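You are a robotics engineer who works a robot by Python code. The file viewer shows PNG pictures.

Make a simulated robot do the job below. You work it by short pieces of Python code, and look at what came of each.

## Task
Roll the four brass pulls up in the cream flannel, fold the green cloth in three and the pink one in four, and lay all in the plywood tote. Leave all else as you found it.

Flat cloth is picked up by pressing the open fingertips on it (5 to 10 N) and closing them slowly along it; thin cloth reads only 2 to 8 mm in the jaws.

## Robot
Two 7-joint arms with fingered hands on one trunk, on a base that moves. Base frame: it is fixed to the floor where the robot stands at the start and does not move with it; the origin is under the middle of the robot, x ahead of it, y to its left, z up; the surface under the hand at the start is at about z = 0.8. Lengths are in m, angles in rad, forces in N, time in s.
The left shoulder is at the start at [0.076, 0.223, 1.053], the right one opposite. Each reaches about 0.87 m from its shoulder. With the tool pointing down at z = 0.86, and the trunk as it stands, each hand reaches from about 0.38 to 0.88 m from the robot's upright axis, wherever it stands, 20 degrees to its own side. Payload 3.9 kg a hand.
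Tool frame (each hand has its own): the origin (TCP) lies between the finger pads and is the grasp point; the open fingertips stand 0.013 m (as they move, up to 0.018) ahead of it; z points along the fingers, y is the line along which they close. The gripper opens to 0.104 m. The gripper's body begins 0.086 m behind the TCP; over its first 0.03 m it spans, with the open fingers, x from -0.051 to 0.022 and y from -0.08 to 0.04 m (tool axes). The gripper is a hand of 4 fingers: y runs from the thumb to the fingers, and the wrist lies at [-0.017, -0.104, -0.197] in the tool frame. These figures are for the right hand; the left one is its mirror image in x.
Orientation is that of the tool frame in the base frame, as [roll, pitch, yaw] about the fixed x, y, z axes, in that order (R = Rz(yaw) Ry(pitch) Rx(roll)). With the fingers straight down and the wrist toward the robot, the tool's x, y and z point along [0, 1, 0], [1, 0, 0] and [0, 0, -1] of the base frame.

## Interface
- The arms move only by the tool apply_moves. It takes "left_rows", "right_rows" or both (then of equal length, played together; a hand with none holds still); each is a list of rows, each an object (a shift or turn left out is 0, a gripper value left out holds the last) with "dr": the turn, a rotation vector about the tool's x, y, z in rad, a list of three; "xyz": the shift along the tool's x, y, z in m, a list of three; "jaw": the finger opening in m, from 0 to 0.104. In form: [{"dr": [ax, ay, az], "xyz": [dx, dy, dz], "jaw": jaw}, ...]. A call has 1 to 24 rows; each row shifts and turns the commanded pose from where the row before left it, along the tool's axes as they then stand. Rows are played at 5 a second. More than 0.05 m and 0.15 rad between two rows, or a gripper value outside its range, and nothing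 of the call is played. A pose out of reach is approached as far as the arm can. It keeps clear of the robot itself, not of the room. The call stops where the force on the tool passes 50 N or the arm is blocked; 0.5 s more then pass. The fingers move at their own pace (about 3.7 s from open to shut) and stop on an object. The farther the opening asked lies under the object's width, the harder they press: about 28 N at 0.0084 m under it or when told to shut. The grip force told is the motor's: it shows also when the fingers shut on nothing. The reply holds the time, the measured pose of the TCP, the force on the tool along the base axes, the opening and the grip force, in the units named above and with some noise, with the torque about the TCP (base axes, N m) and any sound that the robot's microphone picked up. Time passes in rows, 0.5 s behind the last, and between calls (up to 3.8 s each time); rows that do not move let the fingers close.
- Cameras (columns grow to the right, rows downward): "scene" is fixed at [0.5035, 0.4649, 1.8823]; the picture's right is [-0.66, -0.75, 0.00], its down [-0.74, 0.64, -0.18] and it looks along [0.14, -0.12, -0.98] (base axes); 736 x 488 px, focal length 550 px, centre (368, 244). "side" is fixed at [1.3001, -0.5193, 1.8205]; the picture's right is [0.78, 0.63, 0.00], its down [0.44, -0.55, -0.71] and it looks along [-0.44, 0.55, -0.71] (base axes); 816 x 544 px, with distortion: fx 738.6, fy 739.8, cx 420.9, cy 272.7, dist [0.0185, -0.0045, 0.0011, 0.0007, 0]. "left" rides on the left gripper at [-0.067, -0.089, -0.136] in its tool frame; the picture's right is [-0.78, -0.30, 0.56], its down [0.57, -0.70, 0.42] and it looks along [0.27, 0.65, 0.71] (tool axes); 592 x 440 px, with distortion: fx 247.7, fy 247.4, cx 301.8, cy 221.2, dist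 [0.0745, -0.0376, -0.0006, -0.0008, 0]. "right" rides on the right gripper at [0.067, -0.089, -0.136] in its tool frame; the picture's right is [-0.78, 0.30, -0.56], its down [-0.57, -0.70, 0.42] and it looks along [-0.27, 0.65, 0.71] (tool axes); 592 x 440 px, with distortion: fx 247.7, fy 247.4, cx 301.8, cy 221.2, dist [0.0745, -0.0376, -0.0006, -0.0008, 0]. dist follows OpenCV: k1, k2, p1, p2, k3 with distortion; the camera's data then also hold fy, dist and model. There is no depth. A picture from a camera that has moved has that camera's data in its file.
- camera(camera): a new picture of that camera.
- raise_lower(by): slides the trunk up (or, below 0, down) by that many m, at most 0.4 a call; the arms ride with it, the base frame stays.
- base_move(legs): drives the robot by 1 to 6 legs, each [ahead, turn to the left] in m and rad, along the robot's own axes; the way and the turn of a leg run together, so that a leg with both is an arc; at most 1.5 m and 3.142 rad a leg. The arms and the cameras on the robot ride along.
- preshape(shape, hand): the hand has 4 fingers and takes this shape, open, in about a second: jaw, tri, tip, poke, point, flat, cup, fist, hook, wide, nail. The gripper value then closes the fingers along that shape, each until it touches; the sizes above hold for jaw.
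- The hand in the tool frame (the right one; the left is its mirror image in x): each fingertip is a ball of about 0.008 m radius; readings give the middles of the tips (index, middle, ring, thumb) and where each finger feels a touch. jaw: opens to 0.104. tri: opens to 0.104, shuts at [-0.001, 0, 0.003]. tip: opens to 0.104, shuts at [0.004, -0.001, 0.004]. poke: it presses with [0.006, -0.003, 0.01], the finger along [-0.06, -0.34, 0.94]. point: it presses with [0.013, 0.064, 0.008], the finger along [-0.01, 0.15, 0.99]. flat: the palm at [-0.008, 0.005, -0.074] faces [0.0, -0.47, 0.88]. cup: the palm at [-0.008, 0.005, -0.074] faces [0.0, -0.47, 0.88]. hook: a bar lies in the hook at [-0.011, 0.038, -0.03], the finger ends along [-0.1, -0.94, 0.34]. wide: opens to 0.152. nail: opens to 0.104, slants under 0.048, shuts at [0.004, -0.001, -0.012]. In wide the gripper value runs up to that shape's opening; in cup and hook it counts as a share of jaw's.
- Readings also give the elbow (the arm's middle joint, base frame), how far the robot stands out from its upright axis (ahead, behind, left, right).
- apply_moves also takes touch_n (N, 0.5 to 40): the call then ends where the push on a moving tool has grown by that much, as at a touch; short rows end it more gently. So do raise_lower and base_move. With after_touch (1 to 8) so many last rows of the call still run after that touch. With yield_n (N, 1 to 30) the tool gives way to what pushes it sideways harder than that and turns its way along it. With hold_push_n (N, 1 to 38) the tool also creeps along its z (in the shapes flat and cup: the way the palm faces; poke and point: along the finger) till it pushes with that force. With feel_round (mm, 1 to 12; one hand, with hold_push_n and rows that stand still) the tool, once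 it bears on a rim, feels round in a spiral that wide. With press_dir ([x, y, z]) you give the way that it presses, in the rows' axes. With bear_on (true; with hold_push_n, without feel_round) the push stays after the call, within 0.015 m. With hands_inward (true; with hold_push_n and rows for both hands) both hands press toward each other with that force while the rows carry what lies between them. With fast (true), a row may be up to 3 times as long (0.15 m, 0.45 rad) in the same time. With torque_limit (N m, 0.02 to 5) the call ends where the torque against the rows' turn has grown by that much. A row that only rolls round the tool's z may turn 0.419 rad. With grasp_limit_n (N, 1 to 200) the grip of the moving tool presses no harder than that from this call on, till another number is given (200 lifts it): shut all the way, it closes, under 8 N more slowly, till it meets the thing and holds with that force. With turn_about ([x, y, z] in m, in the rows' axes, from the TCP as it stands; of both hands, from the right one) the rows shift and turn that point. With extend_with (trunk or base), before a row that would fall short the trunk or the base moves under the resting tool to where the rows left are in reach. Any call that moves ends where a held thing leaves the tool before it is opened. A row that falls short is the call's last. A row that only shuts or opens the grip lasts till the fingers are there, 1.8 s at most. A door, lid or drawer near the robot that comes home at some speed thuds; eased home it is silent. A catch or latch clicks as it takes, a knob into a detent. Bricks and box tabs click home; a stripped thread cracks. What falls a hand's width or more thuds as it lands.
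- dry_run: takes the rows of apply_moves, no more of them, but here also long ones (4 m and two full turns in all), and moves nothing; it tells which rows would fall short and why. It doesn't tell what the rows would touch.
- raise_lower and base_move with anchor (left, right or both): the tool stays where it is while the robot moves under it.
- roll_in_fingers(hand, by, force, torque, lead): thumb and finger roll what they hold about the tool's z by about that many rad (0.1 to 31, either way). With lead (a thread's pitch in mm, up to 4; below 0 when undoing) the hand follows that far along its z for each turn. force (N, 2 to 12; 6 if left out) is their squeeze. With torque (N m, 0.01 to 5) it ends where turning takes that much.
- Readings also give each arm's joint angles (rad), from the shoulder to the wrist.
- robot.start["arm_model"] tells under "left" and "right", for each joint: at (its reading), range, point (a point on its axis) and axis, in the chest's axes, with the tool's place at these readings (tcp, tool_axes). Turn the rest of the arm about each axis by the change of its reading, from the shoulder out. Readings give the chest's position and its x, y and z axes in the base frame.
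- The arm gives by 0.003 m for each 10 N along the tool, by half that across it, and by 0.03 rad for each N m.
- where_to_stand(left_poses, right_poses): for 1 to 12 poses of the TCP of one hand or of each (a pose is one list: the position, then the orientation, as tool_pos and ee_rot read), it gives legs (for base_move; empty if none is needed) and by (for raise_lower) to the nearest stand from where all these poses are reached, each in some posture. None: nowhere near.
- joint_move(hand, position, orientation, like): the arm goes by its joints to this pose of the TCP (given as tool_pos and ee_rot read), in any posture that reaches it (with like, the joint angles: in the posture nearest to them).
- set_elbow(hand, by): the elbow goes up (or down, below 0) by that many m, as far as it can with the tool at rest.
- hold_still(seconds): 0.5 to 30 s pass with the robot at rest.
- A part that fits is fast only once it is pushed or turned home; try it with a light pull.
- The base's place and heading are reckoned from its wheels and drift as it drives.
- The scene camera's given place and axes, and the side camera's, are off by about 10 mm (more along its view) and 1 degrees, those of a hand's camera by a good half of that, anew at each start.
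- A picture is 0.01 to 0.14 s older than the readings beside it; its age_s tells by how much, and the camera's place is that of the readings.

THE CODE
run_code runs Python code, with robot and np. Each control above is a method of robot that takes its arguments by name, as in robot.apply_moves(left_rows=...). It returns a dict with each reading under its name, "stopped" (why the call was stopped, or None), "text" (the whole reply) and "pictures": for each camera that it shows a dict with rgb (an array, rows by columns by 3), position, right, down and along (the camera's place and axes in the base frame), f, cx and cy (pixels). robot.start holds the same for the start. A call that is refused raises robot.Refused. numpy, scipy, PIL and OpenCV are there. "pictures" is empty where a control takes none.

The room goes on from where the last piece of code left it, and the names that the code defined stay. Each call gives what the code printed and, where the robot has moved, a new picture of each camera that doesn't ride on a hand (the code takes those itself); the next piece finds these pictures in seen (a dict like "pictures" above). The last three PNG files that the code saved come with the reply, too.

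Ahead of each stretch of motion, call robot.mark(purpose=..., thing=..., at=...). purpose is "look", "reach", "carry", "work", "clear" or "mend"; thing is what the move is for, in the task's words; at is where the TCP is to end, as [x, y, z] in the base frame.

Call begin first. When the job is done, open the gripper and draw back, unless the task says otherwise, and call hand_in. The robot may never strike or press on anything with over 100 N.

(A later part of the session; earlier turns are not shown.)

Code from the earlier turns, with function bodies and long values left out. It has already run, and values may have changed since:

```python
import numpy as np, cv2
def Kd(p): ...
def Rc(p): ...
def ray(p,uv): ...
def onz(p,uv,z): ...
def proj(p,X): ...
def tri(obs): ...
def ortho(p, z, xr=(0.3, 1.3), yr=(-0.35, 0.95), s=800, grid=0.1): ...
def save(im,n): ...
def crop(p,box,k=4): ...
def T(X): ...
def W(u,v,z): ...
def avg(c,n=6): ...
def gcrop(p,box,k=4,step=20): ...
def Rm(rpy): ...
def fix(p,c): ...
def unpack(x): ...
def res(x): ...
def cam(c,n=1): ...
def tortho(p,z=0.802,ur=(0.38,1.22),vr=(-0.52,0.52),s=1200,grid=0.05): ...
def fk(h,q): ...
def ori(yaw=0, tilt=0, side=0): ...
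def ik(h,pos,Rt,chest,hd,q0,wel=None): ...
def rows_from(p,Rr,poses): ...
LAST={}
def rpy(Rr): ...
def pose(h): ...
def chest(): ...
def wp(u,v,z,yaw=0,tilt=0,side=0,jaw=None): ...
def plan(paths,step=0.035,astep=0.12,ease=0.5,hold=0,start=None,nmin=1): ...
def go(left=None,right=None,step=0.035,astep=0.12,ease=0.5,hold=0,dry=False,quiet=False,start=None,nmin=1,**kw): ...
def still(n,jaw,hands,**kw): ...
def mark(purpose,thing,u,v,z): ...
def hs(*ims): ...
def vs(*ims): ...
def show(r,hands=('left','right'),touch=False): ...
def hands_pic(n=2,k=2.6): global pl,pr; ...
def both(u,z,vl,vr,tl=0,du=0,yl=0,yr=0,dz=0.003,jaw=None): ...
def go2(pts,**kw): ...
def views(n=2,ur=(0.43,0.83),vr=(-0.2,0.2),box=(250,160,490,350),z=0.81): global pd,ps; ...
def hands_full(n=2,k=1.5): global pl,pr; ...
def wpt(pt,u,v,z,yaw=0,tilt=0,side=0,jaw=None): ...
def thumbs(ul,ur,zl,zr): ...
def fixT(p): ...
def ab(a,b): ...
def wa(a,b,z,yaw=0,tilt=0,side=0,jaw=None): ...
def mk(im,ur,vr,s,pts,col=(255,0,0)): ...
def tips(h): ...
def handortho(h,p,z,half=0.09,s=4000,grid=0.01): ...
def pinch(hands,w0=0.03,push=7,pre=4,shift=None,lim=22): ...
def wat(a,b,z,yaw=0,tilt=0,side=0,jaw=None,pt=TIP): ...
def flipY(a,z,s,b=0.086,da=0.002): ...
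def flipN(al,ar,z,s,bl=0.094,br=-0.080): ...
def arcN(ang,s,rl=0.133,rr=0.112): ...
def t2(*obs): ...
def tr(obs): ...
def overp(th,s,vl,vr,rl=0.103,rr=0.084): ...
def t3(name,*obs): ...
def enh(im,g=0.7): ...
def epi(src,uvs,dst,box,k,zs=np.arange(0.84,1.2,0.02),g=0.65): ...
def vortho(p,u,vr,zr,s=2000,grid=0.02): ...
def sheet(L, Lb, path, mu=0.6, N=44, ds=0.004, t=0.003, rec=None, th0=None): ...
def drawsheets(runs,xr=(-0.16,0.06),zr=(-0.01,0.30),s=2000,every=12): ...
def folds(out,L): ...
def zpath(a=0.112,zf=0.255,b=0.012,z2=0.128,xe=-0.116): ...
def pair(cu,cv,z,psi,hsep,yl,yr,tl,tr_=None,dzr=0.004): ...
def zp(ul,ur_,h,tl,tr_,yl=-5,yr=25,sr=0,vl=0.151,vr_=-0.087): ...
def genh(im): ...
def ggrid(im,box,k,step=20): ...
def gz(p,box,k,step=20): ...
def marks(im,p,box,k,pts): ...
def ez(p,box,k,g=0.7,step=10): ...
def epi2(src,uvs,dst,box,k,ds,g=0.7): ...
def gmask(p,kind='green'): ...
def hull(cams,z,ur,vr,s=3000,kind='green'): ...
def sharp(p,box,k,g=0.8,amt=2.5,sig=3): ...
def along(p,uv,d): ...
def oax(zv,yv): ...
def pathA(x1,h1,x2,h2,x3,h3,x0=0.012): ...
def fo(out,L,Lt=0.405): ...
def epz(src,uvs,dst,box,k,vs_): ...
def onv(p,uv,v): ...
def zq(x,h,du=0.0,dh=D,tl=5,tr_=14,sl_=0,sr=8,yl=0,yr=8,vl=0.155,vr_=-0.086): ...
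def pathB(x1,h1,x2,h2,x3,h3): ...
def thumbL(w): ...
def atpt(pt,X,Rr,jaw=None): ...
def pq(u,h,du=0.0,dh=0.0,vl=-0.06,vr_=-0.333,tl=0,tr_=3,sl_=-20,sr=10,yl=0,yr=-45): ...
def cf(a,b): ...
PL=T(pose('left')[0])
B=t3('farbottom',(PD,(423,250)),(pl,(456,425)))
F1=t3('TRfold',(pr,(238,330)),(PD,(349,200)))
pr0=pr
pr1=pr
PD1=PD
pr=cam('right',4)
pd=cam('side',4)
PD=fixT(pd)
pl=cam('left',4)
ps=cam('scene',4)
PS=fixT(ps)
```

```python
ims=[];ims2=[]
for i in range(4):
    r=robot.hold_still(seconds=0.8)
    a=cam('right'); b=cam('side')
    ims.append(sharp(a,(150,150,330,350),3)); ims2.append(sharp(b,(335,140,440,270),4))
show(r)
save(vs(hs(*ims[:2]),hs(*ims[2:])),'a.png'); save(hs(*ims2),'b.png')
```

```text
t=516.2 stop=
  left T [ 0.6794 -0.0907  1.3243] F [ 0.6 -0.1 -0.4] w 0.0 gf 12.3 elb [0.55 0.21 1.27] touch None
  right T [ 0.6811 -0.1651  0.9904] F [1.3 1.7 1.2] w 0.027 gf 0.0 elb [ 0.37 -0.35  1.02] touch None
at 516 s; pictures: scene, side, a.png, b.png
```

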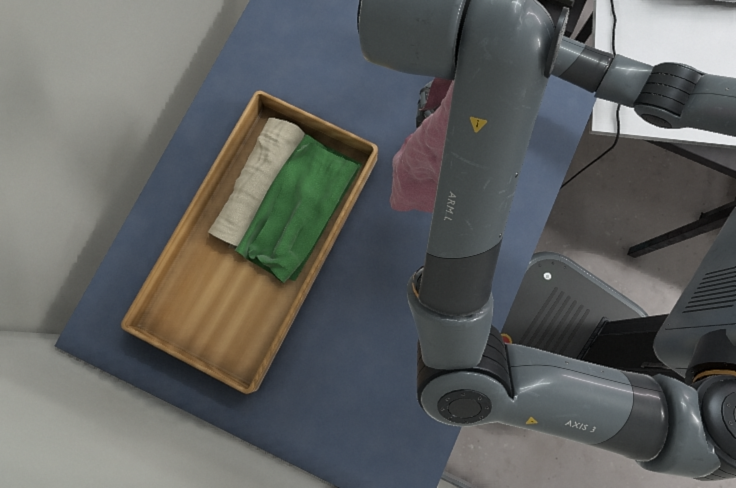

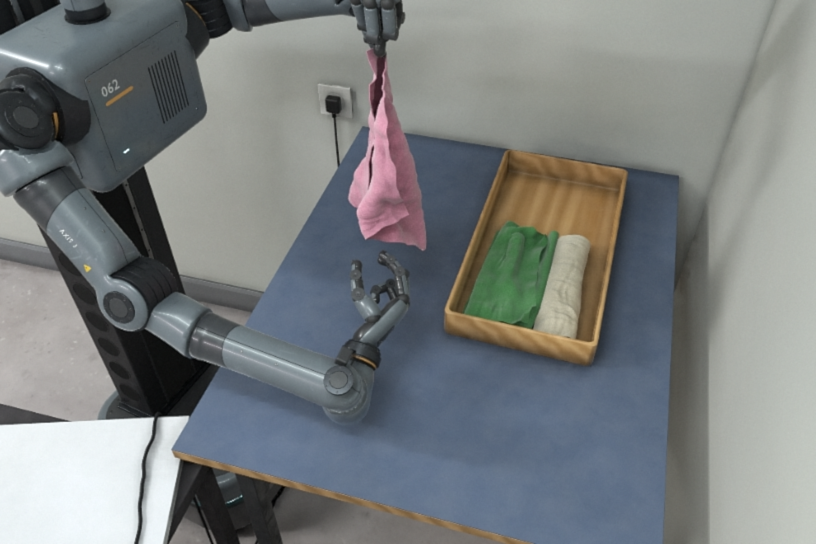

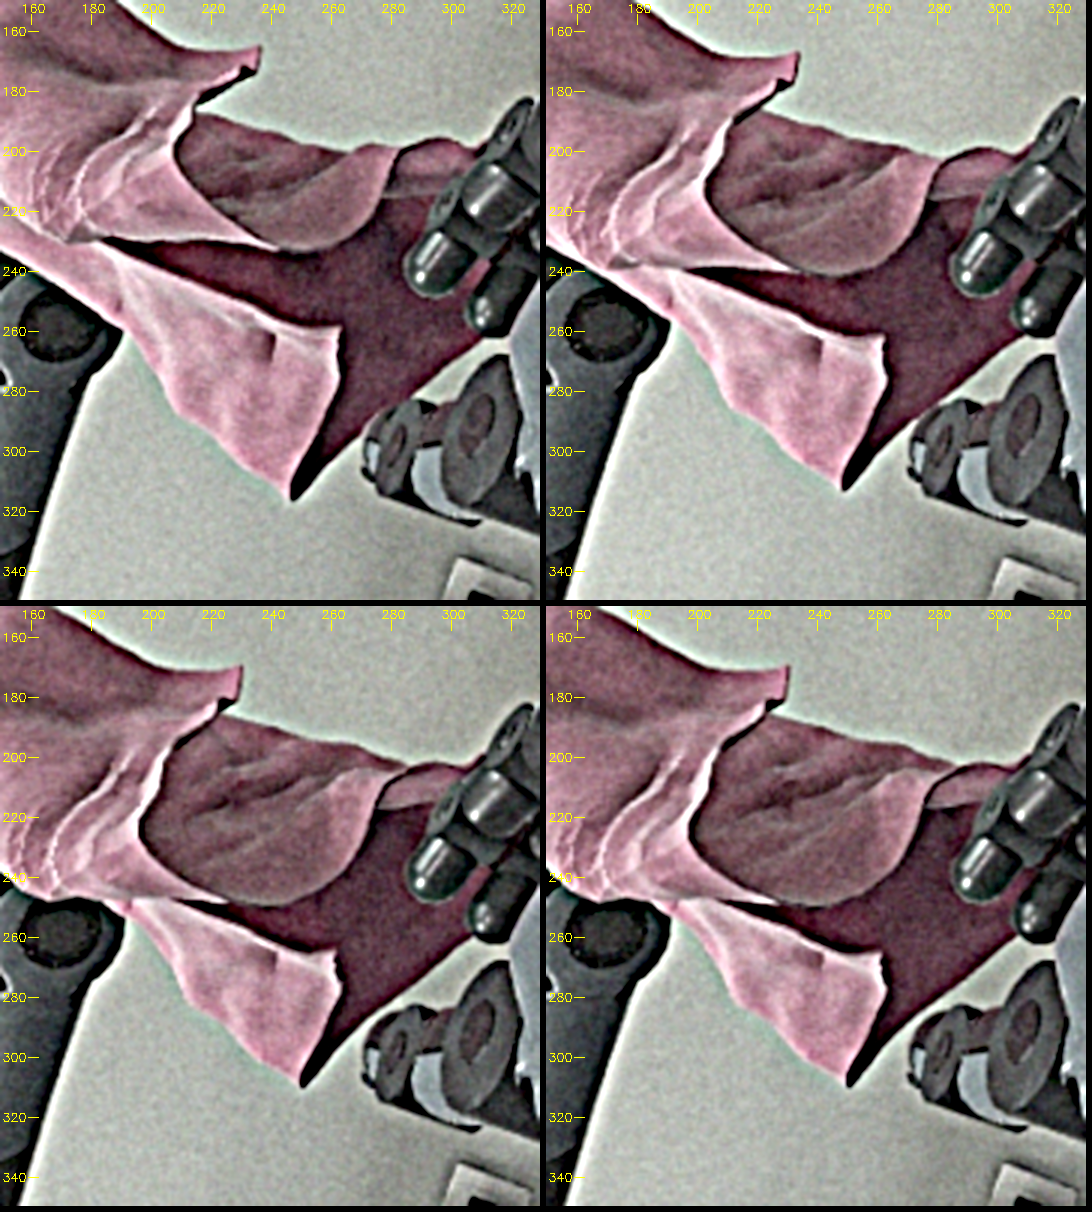

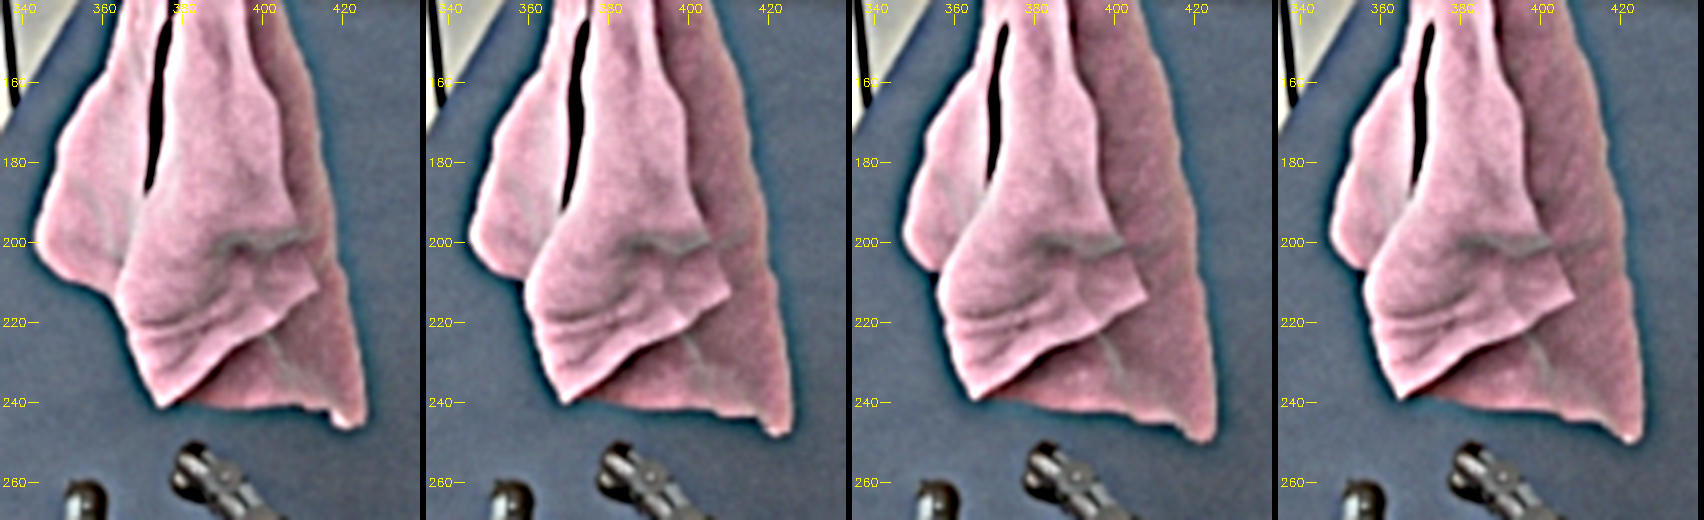

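```python
pr2=a; PD2=fixT(b)
TR=t3('TR',(pr0,(254.5,284)),(pr2,(261,265.5))); print(np.linalg.norm(TR-PL))
F=t3('fold',(pr0,(238,330)),(pr2,(250,310))); print(np.linalg.norm(F-PL))
X=t3('BLfold',(pr0,(236,211)),(pr2,(229.5,170))); print(np.linalg.norm(X-PL))
X=t3('BLtip',(pr0,(236,267)),(pr2,(225,248))); print(np.linalg.norm(X-PL))
X=t3('spot',(pr0,(235,286)),(pr2,(241,268))); print(np.linalg.norm(X-PL))
X=t3('270,240',(pr0,(270,240)),(pr2,(283,205))); print(np.linalg.norm(X-PL))
print(T(pr2['position']))
for d in (0.2,0.22,0.24,0.26,0.28): print(d,along(pr2,(261,265.5),d).round(3),along(pr1,(262,259),d).round(3))
save(sharp(pr2,(150,150,330,350),6),'a.png')
```

```text
TR [ 0.664  -0.1184  1.0198] [0.0005 0.0005]
0.30604145144081385
fold [ 0.6041 -0.0592  1.0214] [0.0003 0.0003]
0.3136424078468981
BLfold [ 0.7316 -0.1243  1.0736] [0.0003 0.0003]
0.2581414728399913
BLtip [ 0.6741 -0.165   1.0392] [0.001 0.001]
0.2945501655066588
spot [ 0.653  -0.1037  1.0397] [0.0017 0.0017]
0.2860225690395777
270,240 [ 0.7257 -0.0491  1.0313] [0.0004 0.0004]
0.2994390422105975
[ 0.7033 -0.3355  0.9872]
0.2 [ 0.668 -0.141  1.016] [ 0.672 -0.14   1.016]
0.22 [ 0.664 -0.121  1.019] [ 0.669 -0.121  1.02 ]
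0.24 [ 0.661 -0.102  1.022] [ 0.666 -0.101  1.023]
0.26 [ 0.657 -0.082  1.025] [ 0.663 -0.082  1.026]
0.28 [ 0.654 -0.063  1.028] [ 0.66  -0.062  1.029]
at 516 s; pictures: a.png
```

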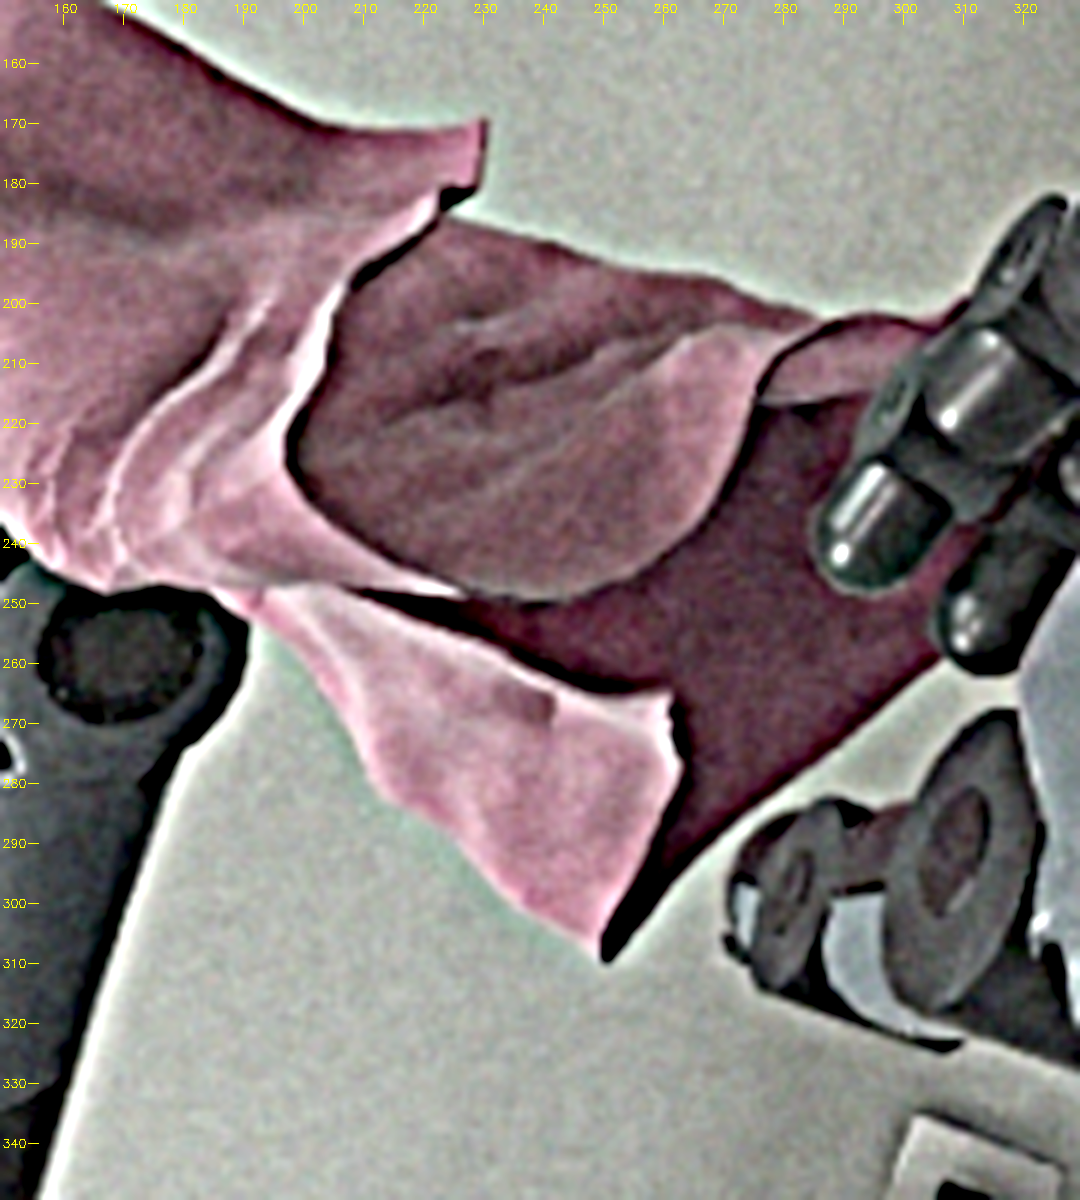

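```python
G=(0.656,-0.109,1.036)
mark('reach','pink cloth',*G)
go(right=[wp(0.678,-0.133,1.000,45,0,120,0.028),wp(*G,45,0,125,0.028)],step=0.018,astep=0.06)
pr=cam('right',2); pd=cam('side',2); PD=fixT(pd)
box=(200,180,360,340)
tp=tips('right')
save(marks(sharp(pr,box,6),pr,box,6,{'i':tp[0],'m':tp[1],'t':tp[3],'G':G,'TR':(0.666,-0.118,1.02)}),'a.png')
save(sharp(pd,(335,170,440,290),7),'b.png')
```

```text
t=518.0 stop=
  right T [ 0.656  -0.1092  1.0365] F [1.3 2.3 0.7] w 0.027 gf 0.1 elb [ 0.35 -0.33  0.99] touch None
at 518 s; pictures: scene, side, a.png, b.png
```

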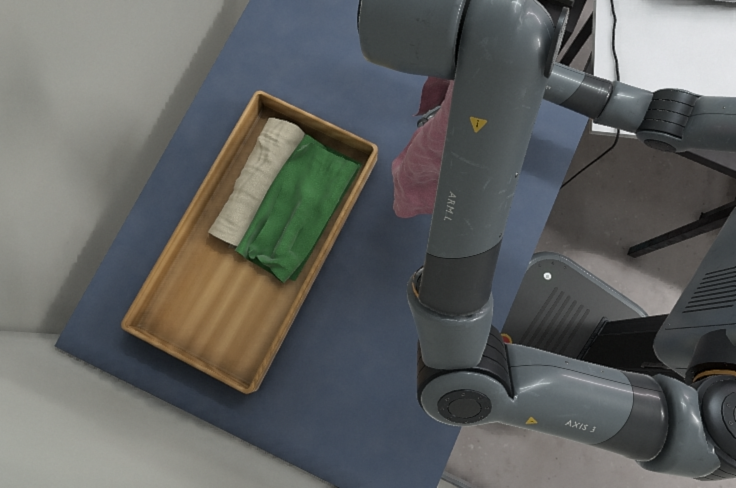

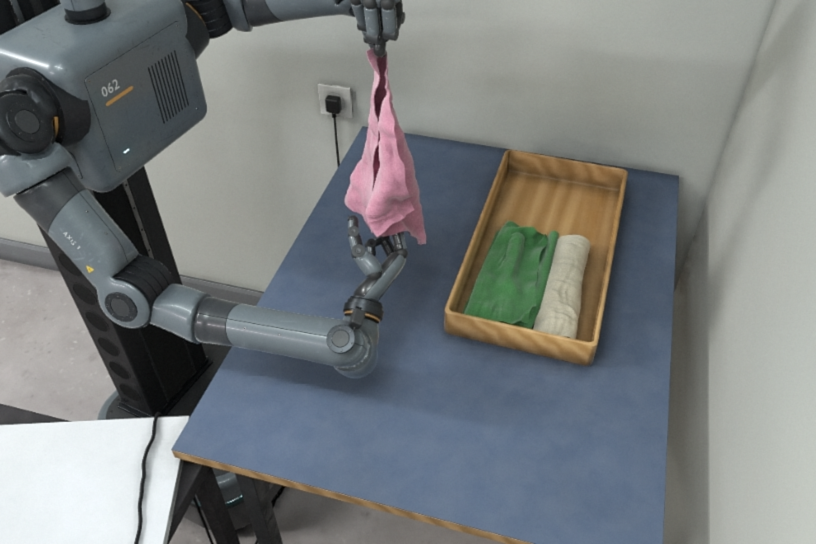

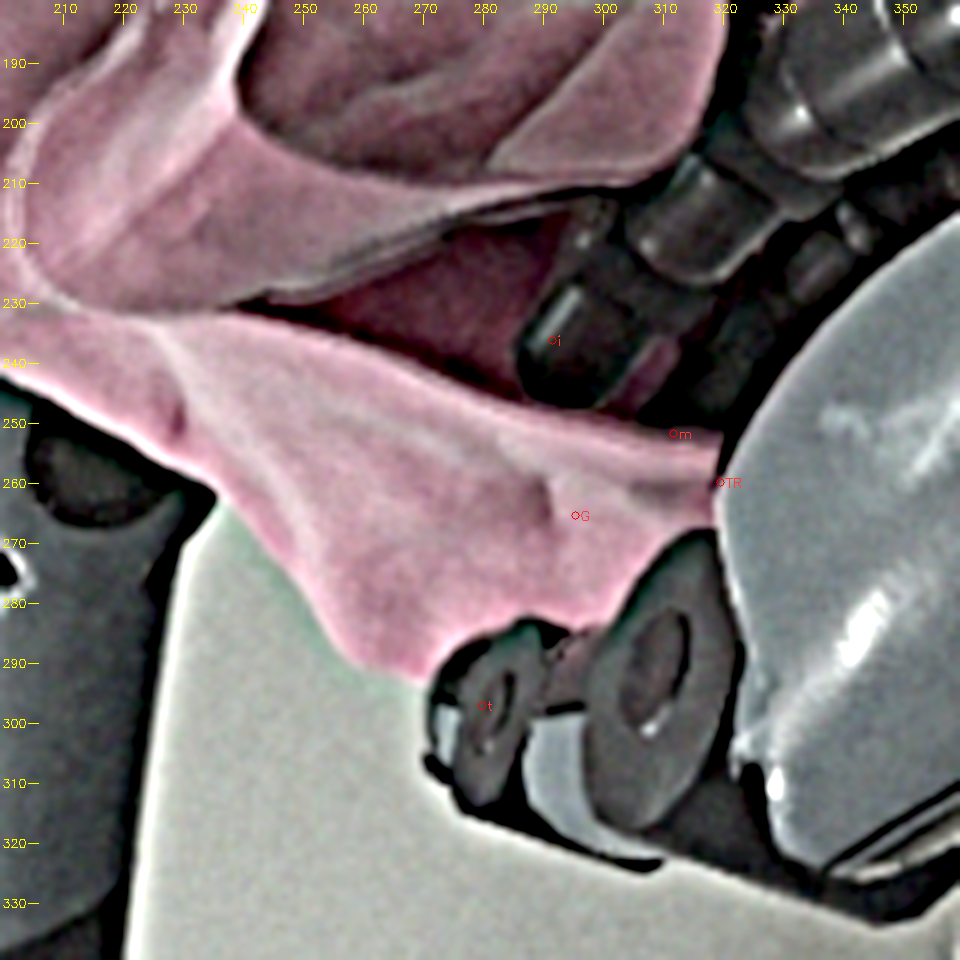

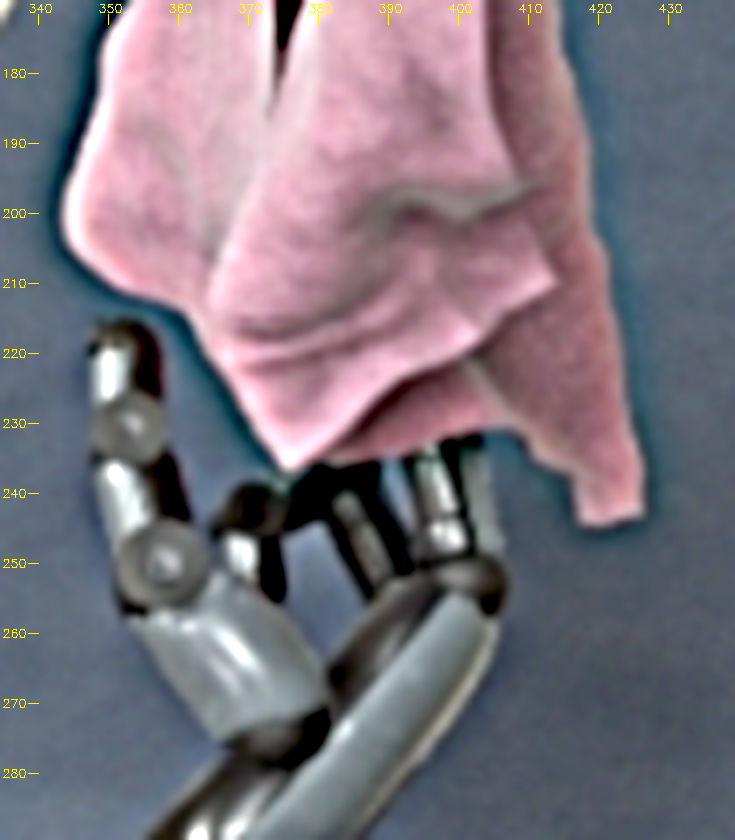

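```python
mark('reach','pink cloth',*G)
r=robot.apply_moves(right_rows=[{'jaw':0.022},{'jaw':0.013},{'jaw':0.0},{'jaw':0.0},{'jaw':0.0}],grasp_limit_n=16); show(r,('right',),touch=True)
pr=cam('right',2); pd=cam('side',2); PD=fixT(pd)
tp=tips('right'); print(tp)
save(marks(sharp(pr,box,6),pr,box,6,{'i':tp[0],'m':tp[1],'t':tp[3],'G':G}),'a.png')
save(sharp(pd,(335,170,440,290),7),'b.png')
```

```text
t=521.5 stop=
  right T [ 0.6552 -0.1091  1.0358] F [1.5 1.9 0.8] w 0.0 gf 16.3 elb [ 0.35 -0.33  0.99] touch None
[[ 0.6579 -0.1073  1.0436]
 [ 0.65   -0.1015  1.0286]
 [ 0.6712 -0.1347  0.9786]
 [ 0.6472 -0.1121  1.0372]]
at 522 s; pictures: scene, side, a.png, b.png
```

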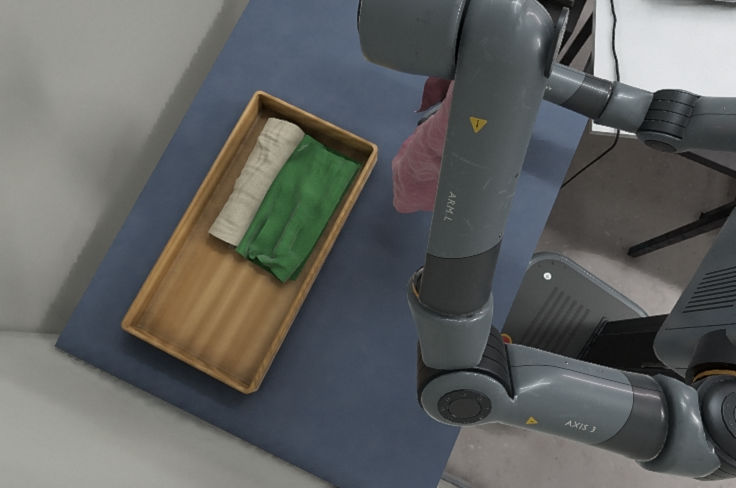

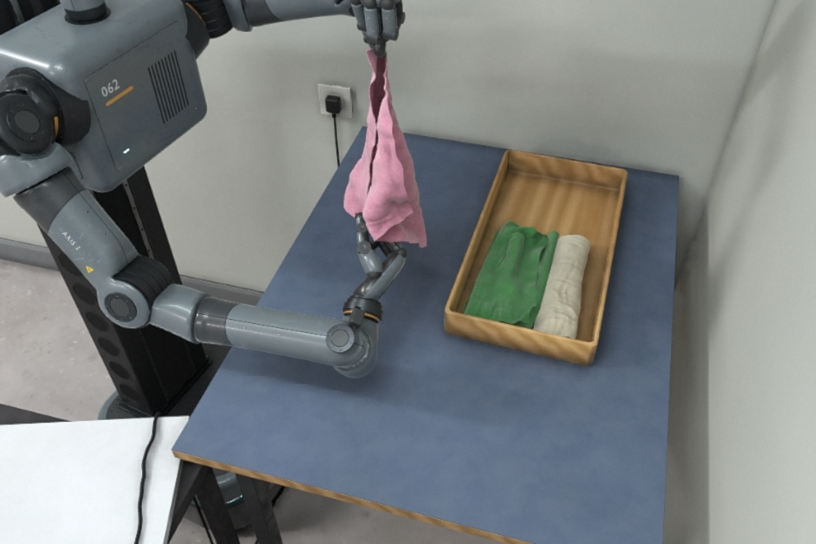

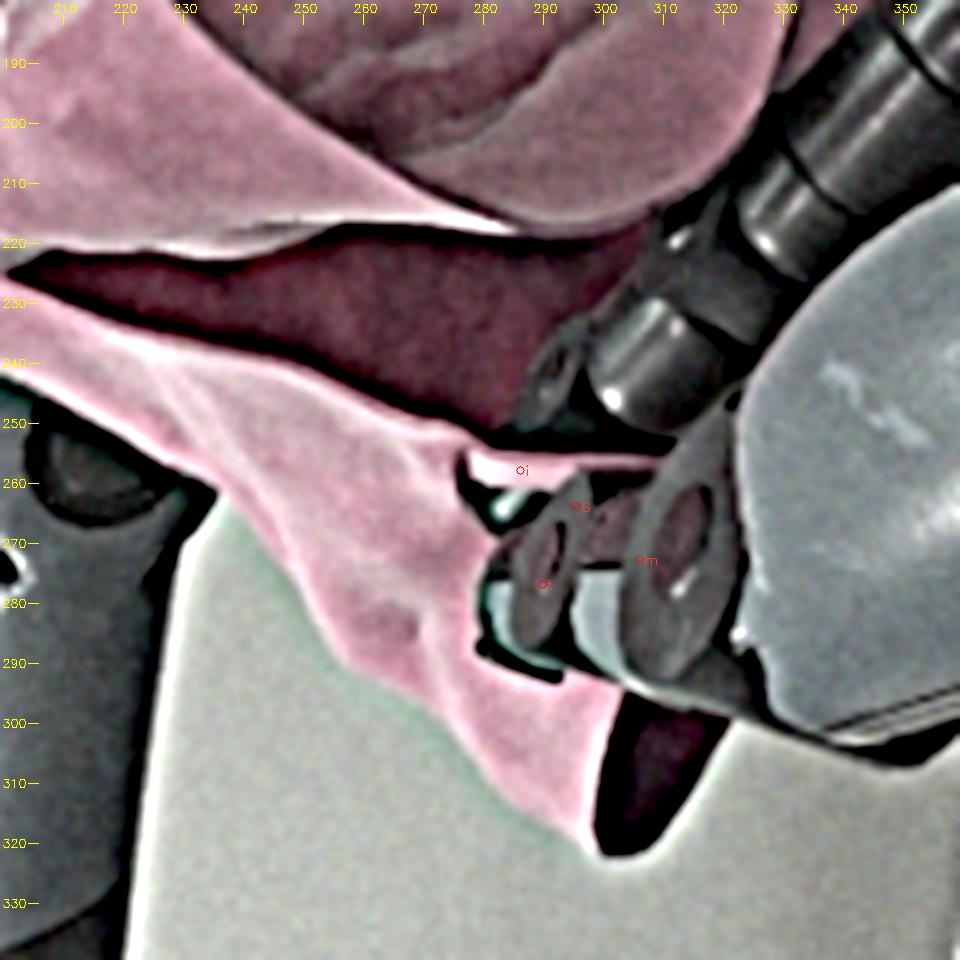

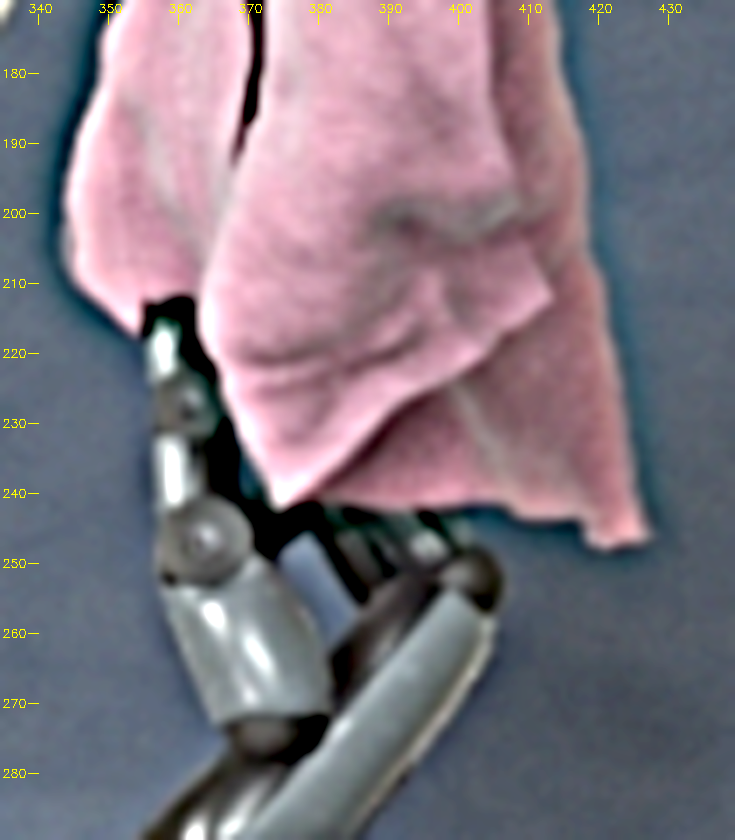

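```python
path=[(wp(0.68,-0.088,1.315,-80,2,-4),wp(0.622,-0.150,1.058,28,0,112)),
      (wp(0.68,-0.078,1.295,-50,1,-10),wp(0.625,-0.230,1.100,12,0,85)),
      (wp(0.68,-0.066,1.245,-20,0,-16),wp(0.655,-0.305,1.155,3,0,50)),
      (wp(0.69,-0.060,1.180,0,0,-20),wp(0.69,-0.336,1.184,0,3,22))]
for L,R in path: print(np.linalg.norm(L[0]-R[0]).round(3))
go2(path,dry=True)
am=robot.start['arm_model']['right']; print(np.round(am['range'],2)); print(np.round(LAST['right_joint angles'],2),np.round(LAST['left_joint angles'],2))
```

```text
0.271
0.253
0.257
0.276
DRY 20 rows: every row is in reach
left fingertips at the last pose, as now bent (base frame): [[0.654, 0.204, 1.182], [0.646, 0.239, 1.23], [0.635, 0.257, 1.23], [0.658, 0.218, 1.177]]
right fingertips at the last pose, as now bent (base frame): [[0.766, -0.036, 1.183], [0.772, -0.051, 1.176], [0.779, -0.095, 1.231], [0.759, -0.047, 1.179]]
[[-1.15  2.97]
 [-0.4   2.57]
 [-2.57  2.57]
 [ 0.03  2.51]
 [-2.86  2.86]
 [-2.01  2.01]
 [-3.    3.  ]]
[ 0.55  0.13 -0.16  1.08  2.28 -1.56  0.41] [ 1.47  0.77 -0.41  1.5   1.9  -1.78 -0.34]
at 523 s; pictures: scene, side
```

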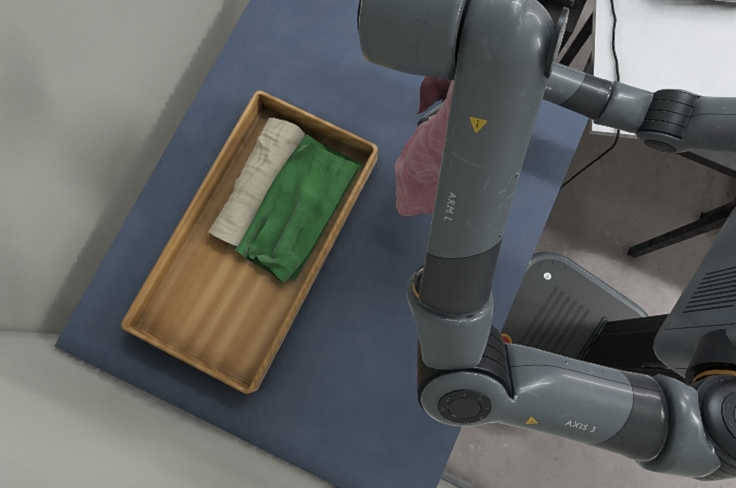

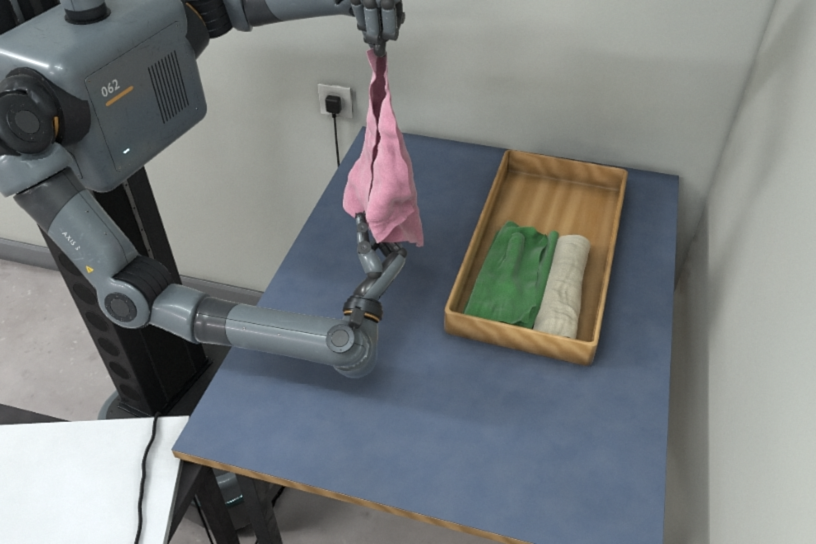

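```python
mark('work','pink cloth',0.69,-0.336,1.184)
go2(path,step=0.03,astep=0.105)
pd=cam('side',2); PD=fixT(pd); pr=cam('right',2); pl=cam('left',2)
save(sharp(pd,(230,60,470,380),3),'a.png'); save(hs(enh(pr['rgb']),enh(pl['rgb'])),'b.png')
```

```text
t=528.0 stop=
  left T [ 0.6906 -0.0593  1.1803] F [ 0.7 -0.5 -0.3] w 0.0 gf 11.7 elb [0.5  0.33 1.21] touch None
  right T [ 0.69   -0.337   1.1834] F [-0.2  0.8 -0.1] w 0.0 gf 16.0 elb [ 0.3  -0.54  1.17] touch None
at 529 s; pictures: scene, side, a.png, b.png
```

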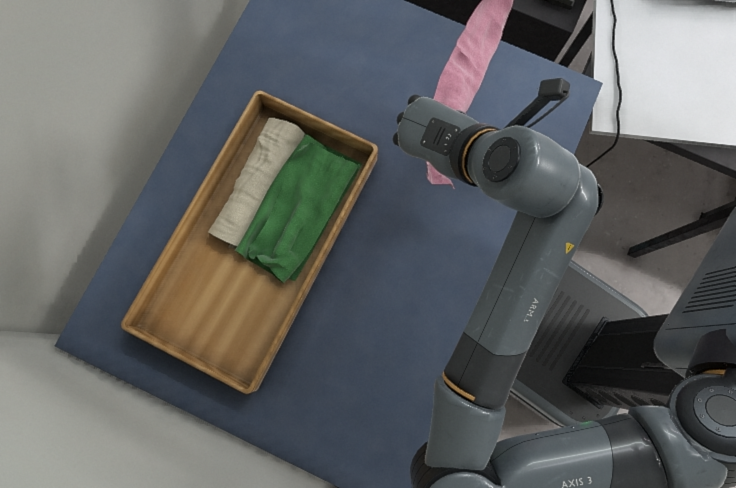

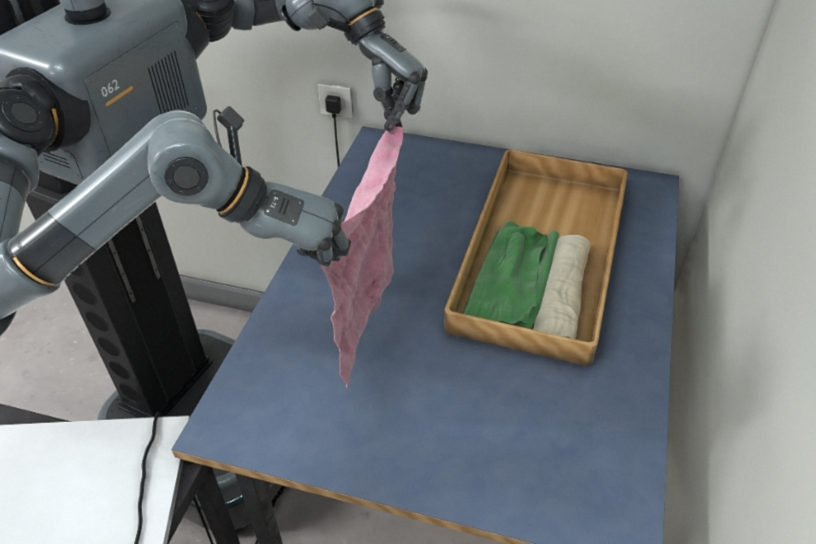

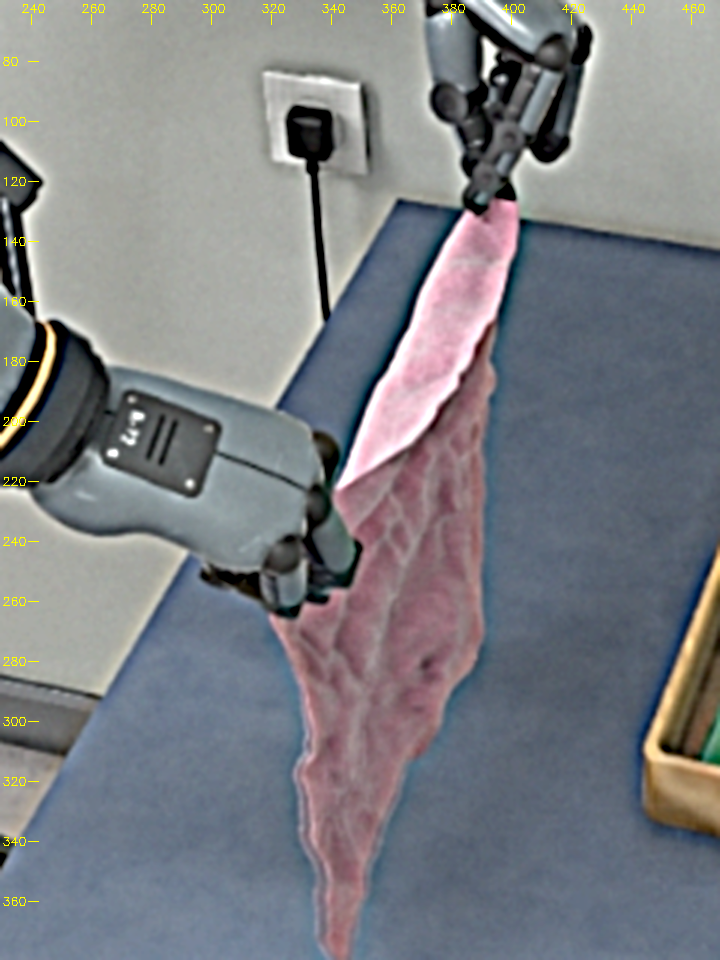

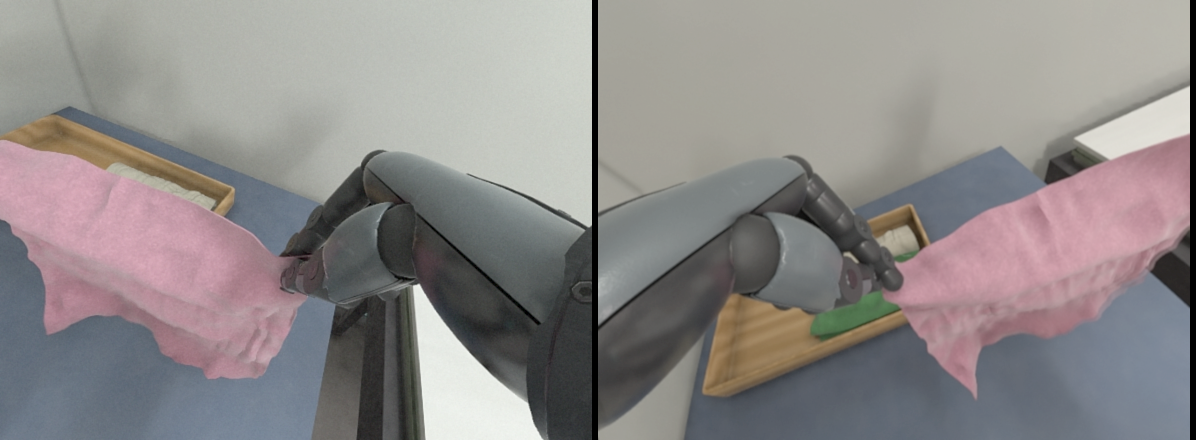

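```python
pd=cam('side',3); PD=fixT(pd); pr=cam('right',3); pl=cam('left',3); ps=cam('scene',3); PS=fixT(ps)
save(hs(sharp(pd,(290,110,430,400),4),sharp(ps,(400,0,540,200),5)),'a.png')
save(sharp(pr,(0,120,340,400),4),'b.png'); save(sharp(pl,(270,120,592,420),4),'c.png')
print(tips('left'),tips('right'))
```

```text
[[ 0.6826 -0.0653  1.182 ]
 [ 0.6879 -0.0306  1.2296]
 [ 0.6854 -0.0094  1.2304]
 [ 0.6926 -0.054   1.1789]] [[ 0.6932 -0.3293  1.1824]
 [ 0.6914 -0.3454  1.1767]
 [ 0.6821 -0.3893  1.2312]
 [ 0.6824 -0.3364  1.1791]]
at 530 s; pictures: a.png, b.png, c.png
```

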